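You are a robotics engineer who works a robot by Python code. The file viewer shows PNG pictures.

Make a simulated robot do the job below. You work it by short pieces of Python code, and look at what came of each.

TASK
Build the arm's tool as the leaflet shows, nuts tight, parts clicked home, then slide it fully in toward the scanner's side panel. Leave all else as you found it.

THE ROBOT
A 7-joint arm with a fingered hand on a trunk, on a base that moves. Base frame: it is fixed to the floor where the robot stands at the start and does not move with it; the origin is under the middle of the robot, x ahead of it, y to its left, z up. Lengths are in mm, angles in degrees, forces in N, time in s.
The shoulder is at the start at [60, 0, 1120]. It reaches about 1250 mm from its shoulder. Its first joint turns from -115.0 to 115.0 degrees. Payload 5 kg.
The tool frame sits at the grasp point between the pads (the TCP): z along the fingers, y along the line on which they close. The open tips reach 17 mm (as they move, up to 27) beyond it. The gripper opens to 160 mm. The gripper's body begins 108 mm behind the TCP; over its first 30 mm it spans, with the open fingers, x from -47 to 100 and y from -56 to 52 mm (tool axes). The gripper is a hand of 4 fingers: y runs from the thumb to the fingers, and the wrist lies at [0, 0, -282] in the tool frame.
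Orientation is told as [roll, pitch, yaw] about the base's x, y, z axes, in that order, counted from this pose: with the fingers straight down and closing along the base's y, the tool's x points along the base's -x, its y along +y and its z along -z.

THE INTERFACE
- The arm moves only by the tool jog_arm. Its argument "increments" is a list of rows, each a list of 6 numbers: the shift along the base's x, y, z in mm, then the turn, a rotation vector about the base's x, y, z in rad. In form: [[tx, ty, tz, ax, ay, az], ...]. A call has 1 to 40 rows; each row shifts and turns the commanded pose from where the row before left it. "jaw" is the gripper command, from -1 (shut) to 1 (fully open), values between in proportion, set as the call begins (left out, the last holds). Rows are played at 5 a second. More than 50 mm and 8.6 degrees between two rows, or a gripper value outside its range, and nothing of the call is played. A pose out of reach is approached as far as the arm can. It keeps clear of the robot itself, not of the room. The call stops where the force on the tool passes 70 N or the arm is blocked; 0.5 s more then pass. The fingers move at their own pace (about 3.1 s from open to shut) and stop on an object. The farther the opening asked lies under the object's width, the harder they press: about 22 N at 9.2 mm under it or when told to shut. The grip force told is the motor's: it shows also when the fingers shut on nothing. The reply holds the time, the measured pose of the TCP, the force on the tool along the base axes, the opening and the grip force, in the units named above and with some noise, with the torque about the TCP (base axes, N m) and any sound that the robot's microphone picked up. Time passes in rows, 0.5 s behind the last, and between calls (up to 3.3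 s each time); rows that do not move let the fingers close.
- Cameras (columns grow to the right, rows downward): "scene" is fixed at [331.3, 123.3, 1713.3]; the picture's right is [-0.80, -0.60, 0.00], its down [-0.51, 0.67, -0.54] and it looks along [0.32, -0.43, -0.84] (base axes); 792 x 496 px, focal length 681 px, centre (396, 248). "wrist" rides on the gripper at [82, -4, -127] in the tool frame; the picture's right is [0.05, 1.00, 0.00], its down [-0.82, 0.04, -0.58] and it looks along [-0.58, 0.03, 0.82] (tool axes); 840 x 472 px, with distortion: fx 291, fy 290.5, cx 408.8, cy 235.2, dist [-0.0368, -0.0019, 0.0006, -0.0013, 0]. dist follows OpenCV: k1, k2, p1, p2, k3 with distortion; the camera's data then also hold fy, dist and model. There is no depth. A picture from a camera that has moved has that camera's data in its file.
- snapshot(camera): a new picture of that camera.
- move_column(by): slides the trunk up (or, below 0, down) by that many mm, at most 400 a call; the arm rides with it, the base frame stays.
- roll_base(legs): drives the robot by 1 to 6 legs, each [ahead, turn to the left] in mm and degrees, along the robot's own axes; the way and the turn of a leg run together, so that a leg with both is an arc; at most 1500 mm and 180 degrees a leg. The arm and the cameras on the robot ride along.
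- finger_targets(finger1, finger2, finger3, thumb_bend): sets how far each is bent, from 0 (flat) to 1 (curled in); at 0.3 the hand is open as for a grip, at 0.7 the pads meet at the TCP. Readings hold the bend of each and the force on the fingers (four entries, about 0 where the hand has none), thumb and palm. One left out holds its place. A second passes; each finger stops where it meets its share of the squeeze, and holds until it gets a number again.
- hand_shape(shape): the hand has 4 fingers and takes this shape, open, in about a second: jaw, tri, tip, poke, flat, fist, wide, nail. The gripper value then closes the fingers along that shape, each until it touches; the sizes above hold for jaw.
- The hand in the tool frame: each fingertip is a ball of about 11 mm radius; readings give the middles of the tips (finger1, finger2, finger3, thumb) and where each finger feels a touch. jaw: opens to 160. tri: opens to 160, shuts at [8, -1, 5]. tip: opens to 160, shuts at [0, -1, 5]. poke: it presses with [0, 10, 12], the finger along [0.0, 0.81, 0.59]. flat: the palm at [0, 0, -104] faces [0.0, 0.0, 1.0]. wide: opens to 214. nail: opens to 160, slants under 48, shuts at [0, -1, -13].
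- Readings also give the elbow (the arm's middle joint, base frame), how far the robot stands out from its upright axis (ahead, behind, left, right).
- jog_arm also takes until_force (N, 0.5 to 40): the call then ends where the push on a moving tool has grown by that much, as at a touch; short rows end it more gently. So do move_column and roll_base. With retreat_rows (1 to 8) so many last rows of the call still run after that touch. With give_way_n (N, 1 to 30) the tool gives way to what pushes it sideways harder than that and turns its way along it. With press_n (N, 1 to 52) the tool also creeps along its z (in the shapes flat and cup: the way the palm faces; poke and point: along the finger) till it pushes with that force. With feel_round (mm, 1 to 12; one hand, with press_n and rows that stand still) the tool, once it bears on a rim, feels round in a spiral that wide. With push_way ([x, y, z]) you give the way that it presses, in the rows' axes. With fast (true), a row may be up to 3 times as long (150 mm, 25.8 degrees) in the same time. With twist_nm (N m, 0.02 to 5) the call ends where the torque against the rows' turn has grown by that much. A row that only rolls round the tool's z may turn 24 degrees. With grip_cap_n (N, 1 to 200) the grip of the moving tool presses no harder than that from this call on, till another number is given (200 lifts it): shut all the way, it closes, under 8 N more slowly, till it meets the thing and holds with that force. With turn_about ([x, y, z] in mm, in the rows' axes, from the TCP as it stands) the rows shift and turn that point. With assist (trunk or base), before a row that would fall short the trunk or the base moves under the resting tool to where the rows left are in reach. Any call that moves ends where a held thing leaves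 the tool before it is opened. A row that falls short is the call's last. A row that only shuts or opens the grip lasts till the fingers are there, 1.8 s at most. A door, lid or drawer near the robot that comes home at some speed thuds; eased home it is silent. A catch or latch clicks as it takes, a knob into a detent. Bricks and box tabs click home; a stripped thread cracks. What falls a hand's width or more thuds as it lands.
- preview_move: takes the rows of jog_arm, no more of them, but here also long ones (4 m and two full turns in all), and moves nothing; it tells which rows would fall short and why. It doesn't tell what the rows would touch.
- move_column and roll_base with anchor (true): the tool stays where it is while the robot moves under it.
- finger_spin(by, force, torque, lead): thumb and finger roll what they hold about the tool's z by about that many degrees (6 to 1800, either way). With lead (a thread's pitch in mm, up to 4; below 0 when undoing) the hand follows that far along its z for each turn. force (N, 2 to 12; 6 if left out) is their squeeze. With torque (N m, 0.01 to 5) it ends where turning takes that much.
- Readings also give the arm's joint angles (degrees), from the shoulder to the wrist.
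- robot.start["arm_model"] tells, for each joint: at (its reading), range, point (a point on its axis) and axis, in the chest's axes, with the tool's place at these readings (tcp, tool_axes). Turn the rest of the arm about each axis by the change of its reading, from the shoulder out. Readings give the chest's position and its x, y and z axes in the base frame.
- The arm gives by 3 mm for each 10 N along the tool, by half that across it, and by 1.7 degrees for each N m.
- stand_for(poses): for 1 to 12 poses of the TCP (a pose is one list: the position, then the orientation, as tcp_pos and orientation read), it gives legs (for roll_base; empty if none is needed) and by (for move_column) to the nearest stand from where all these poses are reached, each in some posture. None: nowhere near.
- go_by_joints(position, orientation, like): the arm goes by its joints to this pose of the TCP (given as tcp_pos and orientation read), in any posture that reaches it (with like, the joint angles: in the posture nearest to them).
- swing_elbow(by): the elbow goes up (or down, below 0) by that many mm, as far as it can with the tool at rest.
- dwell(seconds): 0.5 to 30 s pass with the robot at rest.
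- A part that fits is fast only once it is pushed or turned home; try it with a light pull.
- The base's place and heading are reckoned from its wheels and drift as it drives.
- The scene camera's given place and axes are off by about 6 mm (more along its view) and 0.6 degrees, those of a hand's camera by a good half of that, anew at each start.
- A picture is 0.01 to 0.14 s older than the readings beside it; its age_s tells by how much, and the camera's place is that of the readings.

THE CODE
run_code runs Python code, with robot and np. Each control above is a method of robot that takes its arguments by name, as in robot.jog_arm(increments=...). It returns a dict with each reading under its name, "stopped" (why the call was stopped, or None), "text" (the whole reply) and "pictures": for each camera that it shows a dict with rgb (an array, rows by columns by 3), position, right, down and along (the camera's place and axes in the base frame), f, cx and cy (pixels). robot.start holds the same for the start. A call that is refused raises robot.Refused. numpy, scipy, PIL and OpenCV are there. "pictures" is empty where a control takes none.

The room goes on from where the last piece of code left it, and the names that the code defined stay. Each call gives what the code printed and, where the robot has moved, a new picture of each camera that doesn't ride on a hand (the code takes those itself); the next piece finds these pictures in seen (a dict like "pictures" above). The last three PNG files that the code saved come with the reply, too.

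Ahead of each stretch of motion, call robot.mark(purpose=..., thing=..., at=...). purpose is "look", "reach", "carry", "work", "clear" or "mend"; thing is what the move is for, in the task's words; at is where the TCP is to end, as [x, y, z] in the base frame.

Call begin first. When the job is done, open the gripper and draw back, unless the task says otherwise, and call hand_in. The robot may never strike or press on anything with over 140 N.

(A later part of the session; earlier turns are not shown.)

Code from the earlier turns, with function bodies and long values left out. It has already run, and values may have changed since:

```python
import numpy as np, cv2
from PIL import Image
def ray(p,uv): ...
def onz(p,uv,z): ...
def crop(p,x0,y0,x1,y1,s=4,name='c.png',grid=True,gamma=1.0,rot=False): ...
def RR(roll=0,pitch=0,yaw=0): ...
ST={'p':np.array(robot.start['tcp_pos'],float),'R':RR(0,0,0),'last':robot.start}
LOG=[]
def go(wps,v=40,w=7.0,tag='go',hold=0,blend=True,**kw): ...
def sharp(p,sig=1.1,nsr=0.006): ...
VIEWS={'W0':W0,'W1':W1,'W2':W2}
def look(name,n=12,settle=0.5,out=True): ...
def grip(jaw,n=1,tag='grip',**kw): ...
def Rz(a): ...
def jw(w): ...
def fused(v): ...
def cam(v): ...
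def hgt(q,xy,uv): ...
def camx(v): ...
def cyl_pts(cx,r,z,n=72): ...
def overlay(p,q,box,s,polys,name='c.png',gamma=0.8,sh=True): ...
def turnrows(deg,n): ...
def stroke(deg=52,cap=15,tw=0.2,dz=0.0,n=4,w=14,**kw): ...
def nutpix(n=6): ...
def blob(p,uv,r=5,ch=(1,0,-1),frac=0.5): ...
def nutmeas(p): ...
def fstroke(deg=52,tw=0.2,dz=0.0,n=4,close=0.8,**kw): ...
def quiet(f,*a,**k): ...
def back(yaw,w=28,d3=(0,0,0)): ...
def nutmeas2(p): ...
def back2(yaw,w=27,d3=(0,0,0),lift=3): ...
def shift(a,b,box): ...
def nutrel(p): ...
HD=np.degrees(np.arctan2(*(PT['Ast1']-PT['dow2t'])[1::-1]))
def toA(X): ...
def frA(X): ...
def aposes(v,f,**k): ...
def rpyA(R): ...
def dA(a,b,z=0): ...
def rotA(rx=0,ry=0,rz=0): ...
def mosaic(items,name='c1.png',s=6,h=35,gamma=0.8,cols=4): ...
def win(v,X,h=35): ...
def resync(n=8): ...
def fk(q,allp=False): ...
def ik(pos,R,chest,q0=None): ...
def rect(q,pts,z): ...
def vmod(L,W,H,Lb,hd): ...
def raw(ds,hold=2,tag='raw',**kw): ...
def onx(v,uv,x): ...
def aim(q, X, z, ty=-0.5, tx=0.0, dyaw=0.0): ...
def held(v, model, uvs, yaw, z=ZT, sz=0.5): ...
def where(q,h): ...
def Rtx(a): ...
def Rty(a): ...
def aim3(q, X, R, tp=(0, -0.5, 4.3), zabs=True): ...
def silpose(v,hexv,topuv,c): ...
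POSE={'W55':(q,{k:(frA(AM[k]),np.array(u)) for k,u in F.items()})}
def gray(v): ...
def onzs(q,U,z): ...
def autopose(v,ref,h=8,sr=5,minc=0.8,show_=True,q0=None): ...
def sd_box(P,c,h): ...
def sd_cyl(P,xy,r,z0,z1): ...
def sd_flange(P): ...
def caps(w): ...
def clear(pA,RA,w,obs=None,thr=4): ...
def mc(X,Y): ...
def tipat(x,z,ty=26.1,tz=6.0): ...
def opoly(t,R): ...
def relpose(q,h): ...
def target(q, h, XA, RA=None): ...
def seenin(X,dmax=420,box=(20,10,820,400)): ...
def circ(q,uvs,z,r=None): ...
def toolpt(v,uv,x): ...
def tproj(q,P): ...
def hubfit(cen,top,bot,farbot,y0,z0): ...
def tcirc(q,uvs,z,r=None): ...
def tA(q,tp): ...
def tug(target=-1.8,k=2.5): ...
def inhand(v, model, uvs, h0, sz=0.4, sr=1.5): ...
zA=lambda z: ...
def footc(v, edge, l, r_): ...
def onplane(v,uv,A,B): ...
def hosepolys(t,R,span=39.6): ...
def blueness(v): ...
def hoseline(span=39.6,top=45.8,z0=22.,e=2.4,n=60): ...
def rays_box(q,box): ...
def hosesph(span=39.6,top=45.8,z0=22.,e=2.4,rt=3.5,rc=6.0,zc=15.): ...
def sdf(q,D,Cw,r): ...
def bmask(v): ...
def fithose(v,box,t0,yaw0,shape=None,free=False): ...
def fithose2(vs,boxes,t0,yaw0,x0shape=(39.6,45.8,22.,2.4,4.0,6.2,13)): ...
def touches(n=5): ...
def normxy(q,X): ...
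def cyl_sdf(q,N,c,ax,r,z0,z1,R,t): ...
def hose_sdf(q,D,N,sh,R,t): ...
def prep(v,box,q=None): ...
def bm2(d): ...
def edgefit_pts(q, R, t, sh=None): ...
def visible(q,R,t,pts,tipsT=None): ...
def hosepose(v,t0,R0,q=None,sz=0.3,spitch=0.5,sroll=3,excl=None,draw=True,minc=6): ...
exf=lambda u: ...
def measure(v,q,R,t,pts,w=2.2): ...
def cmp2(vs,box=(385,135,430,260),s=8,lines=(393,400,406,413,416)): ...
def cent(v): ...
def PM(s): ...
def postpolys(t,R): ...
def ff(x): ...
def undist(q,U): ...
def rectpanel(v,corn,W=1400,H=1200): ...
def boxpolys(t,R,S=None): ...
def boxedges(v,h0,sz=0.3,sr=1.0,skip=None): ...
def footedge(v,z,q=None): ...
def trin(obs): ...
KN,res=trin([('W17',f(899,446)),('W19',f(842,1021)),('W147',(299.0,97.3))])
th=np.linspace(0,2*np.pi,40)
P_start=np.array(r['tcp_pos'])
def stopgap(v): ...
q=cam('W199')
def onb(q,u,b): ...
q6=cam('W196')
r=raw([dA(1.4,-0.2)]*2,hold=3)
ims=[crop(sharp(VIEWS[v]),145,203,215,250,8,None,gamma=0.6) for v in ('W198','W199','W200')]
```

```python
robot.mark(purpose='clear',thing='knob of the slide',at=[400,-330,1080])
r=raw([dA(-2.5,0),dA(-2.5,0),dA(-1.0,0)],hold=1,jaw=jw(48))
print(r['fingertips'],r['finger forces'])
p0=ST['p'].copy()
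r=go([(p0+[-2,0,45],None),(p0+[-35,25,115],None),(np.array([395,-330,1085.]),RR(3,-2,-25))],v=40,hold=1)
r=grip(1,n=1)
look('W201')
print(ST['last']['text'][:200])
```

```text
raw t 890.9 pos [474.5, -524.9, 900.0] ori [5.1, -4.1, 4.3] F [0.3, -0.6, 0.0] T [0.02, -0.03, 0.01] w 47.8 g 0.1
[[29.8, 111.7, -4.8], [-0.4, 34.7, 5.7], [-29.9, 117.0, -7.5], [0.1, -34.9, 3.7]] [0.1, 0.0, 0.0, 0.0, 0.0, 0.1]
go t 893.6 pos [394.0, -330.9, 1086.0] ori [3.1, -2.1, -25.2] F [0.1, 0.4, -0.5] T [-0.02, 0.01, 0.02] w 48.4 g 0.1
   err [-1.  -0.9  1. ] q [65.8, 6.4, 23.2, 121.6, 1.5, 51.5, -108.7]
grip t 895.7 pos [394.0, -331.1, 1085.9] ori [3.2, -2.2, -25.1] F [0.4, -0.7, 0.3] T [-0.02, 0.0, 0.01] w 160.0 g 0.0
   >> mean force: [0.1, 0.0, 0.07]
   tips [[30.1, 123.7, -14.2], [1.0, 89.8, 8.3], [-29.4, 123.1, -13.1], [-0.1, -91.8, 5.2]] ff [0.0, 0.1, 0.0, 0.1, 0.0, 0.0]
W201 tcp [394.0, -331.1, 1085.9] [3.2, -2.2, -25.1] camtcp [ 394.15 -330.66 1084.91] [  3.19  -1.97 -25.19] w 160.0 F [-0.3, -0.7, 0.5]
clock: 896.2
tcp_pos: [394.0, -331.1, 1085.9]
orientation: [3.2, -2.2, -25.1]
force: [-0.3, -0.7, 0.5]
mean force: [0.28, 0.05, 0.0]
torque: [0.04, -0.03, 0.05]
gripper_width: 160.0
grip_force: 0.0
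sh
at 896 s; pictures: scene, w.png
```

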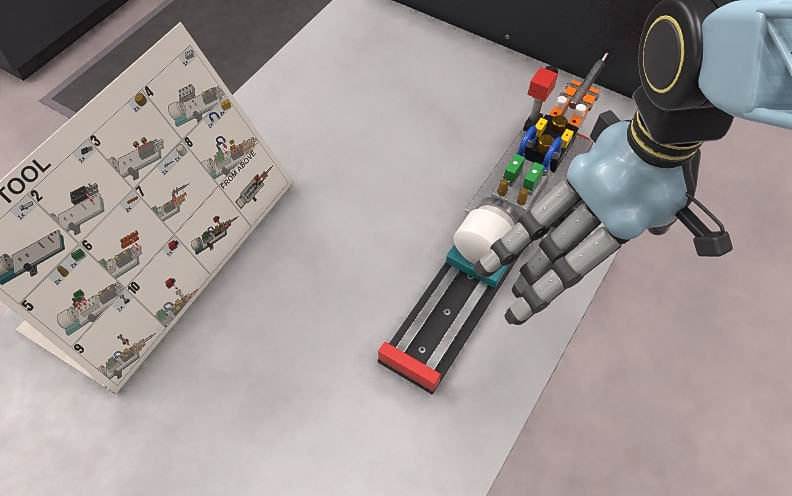

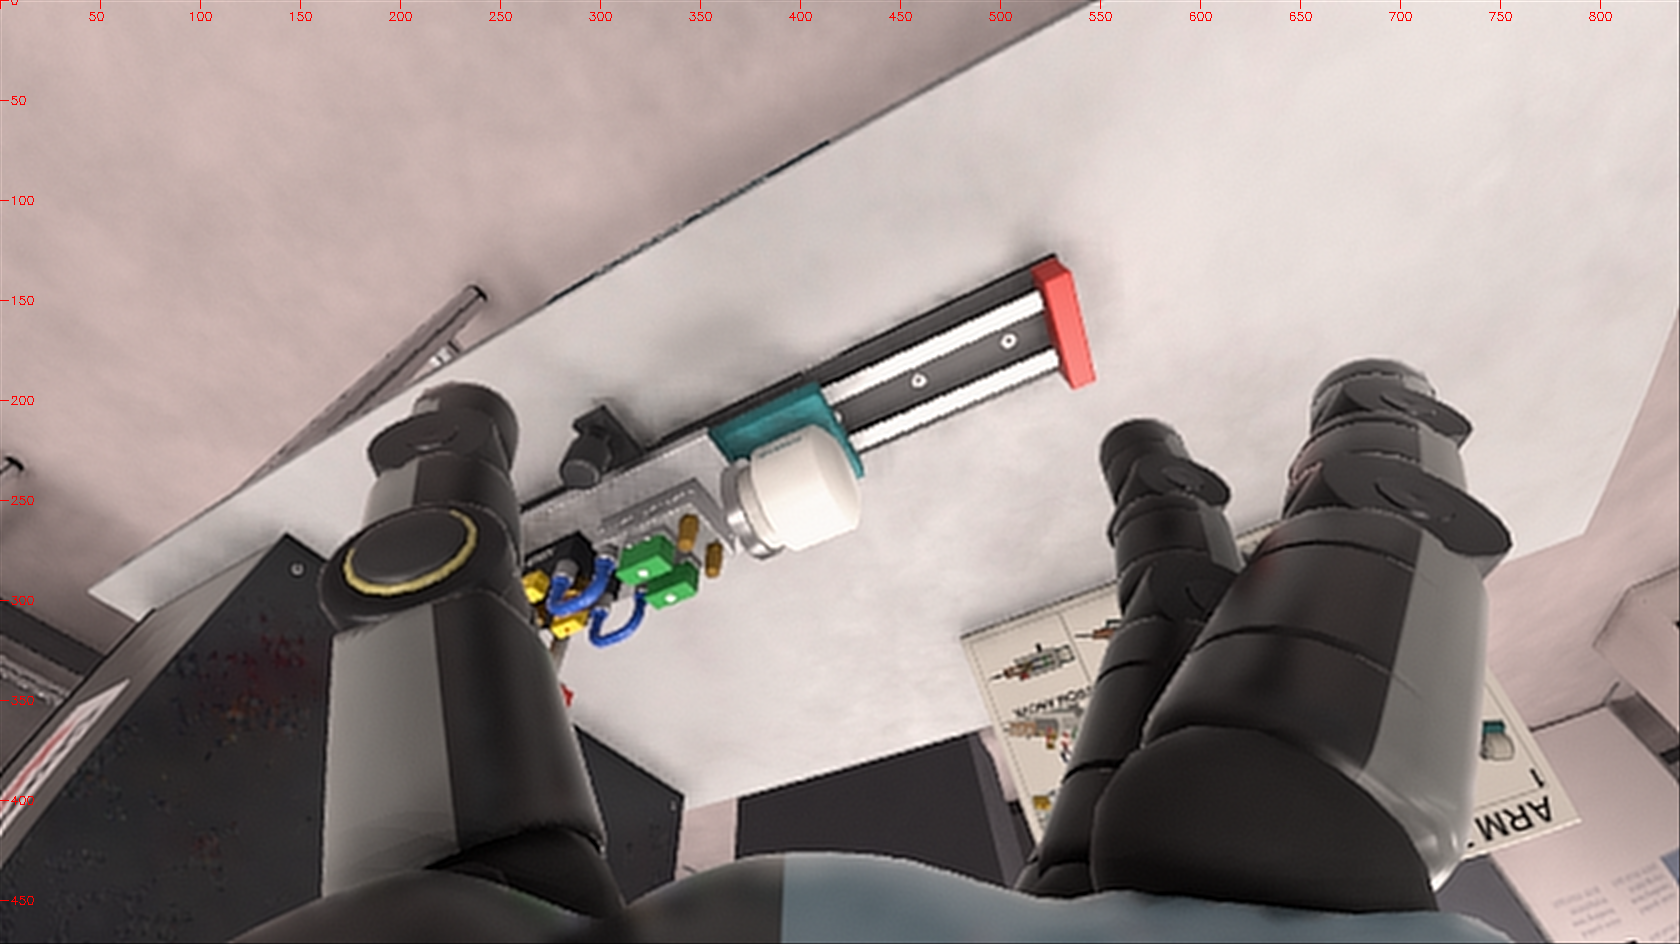

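```python
S=seen['scene'];crop(S,430,35,640,300,4,'c.png',gamma=0.8)
q=cam('W201');print('knob top in A',toA(onz(q,(290.5,233.5),frA(KN)[2])))
print([ (l[1]['clock'],l[1]['heard']) for l in LOG[374:] if l[1].get('heard')],[(v,VIEWS[v]['read'].get('heard')) for v in VIEWS if v.startswith('W') and int(v[1:].rstrip('abcdefg'))>180 and VIEWS[v]['read'].get('heard')])
```

```text
knob top in A [ 57.15 -91.01  31.6 ]
[(816.4, 'snap, pop'), (859.7, 'snap'), (886.7, 'click')] []
at 896 s; pictures: c.png
```

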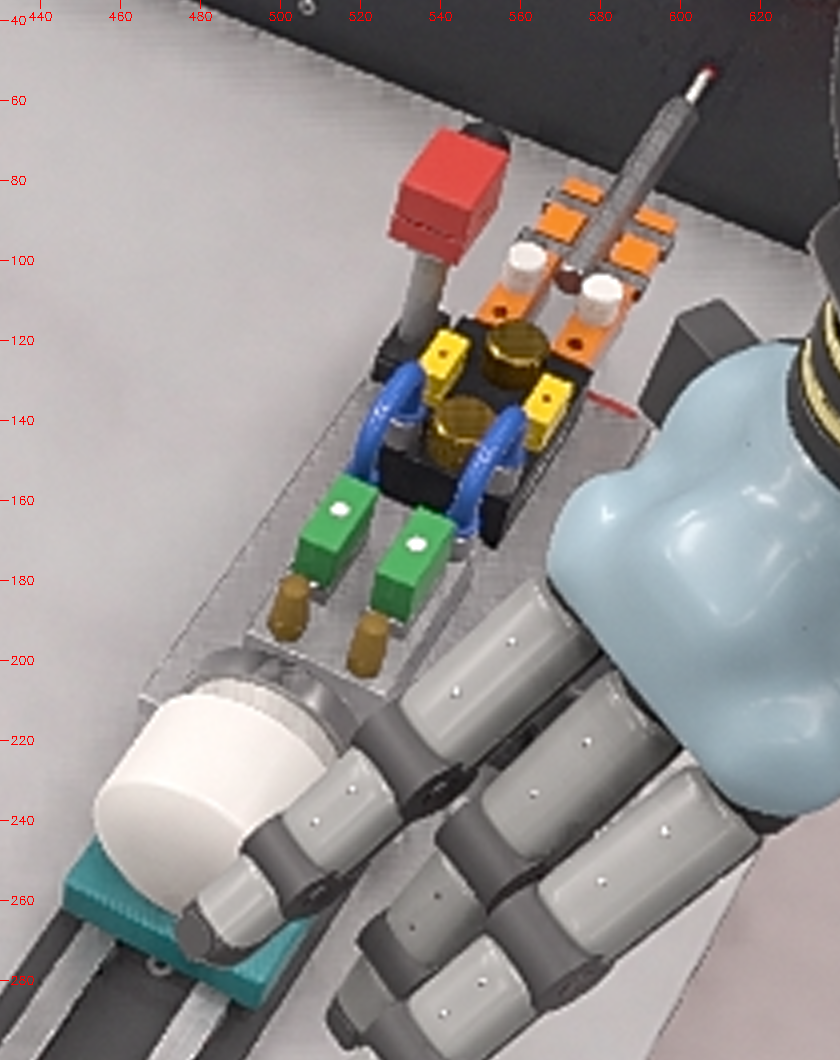

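```python
polys=[(np.array([frA([-98+159+13*np.cos(t),-86+13*np.sin(t),31]) for t in th]),(255,0,0))]
for k in ('vdL','vdR'): polys.append(((POSE['W147'][1][k][0]+dA(159,0))[None],(255,0,0)))
overlay(VIEWS['W201'],q,(260,195,380,315),8,polys,gamma=0.7)
for k,u in (('vdL',(321.3,286.3)),('vdR',(335,299))): print(k,toA(onz(q,u,zA(61.5)))-toA(POSE['W147'][1][k][0]))
```

```text
vdL [160.76   0.51   0.  ]
vdR [160.62   0.02   0.  ]
at 896 s; pictures: c.png
```

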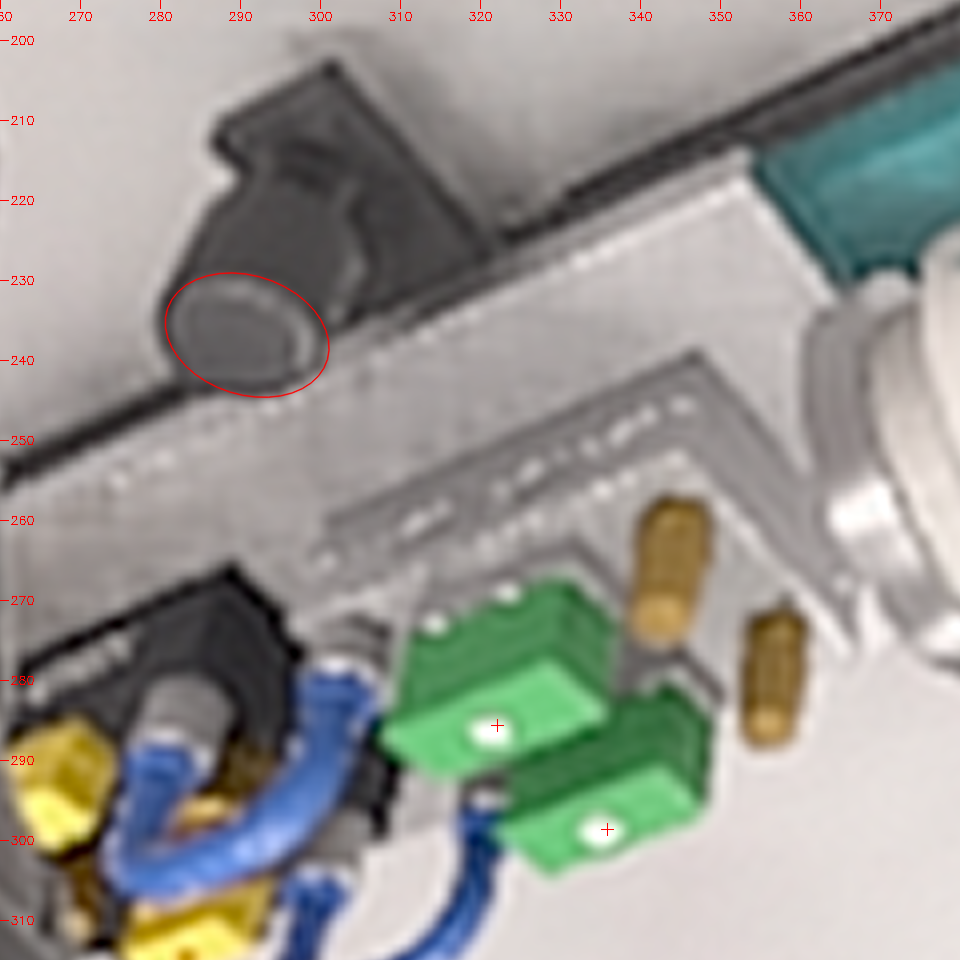

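Request:
hand_in()

```text
Handed in.
```

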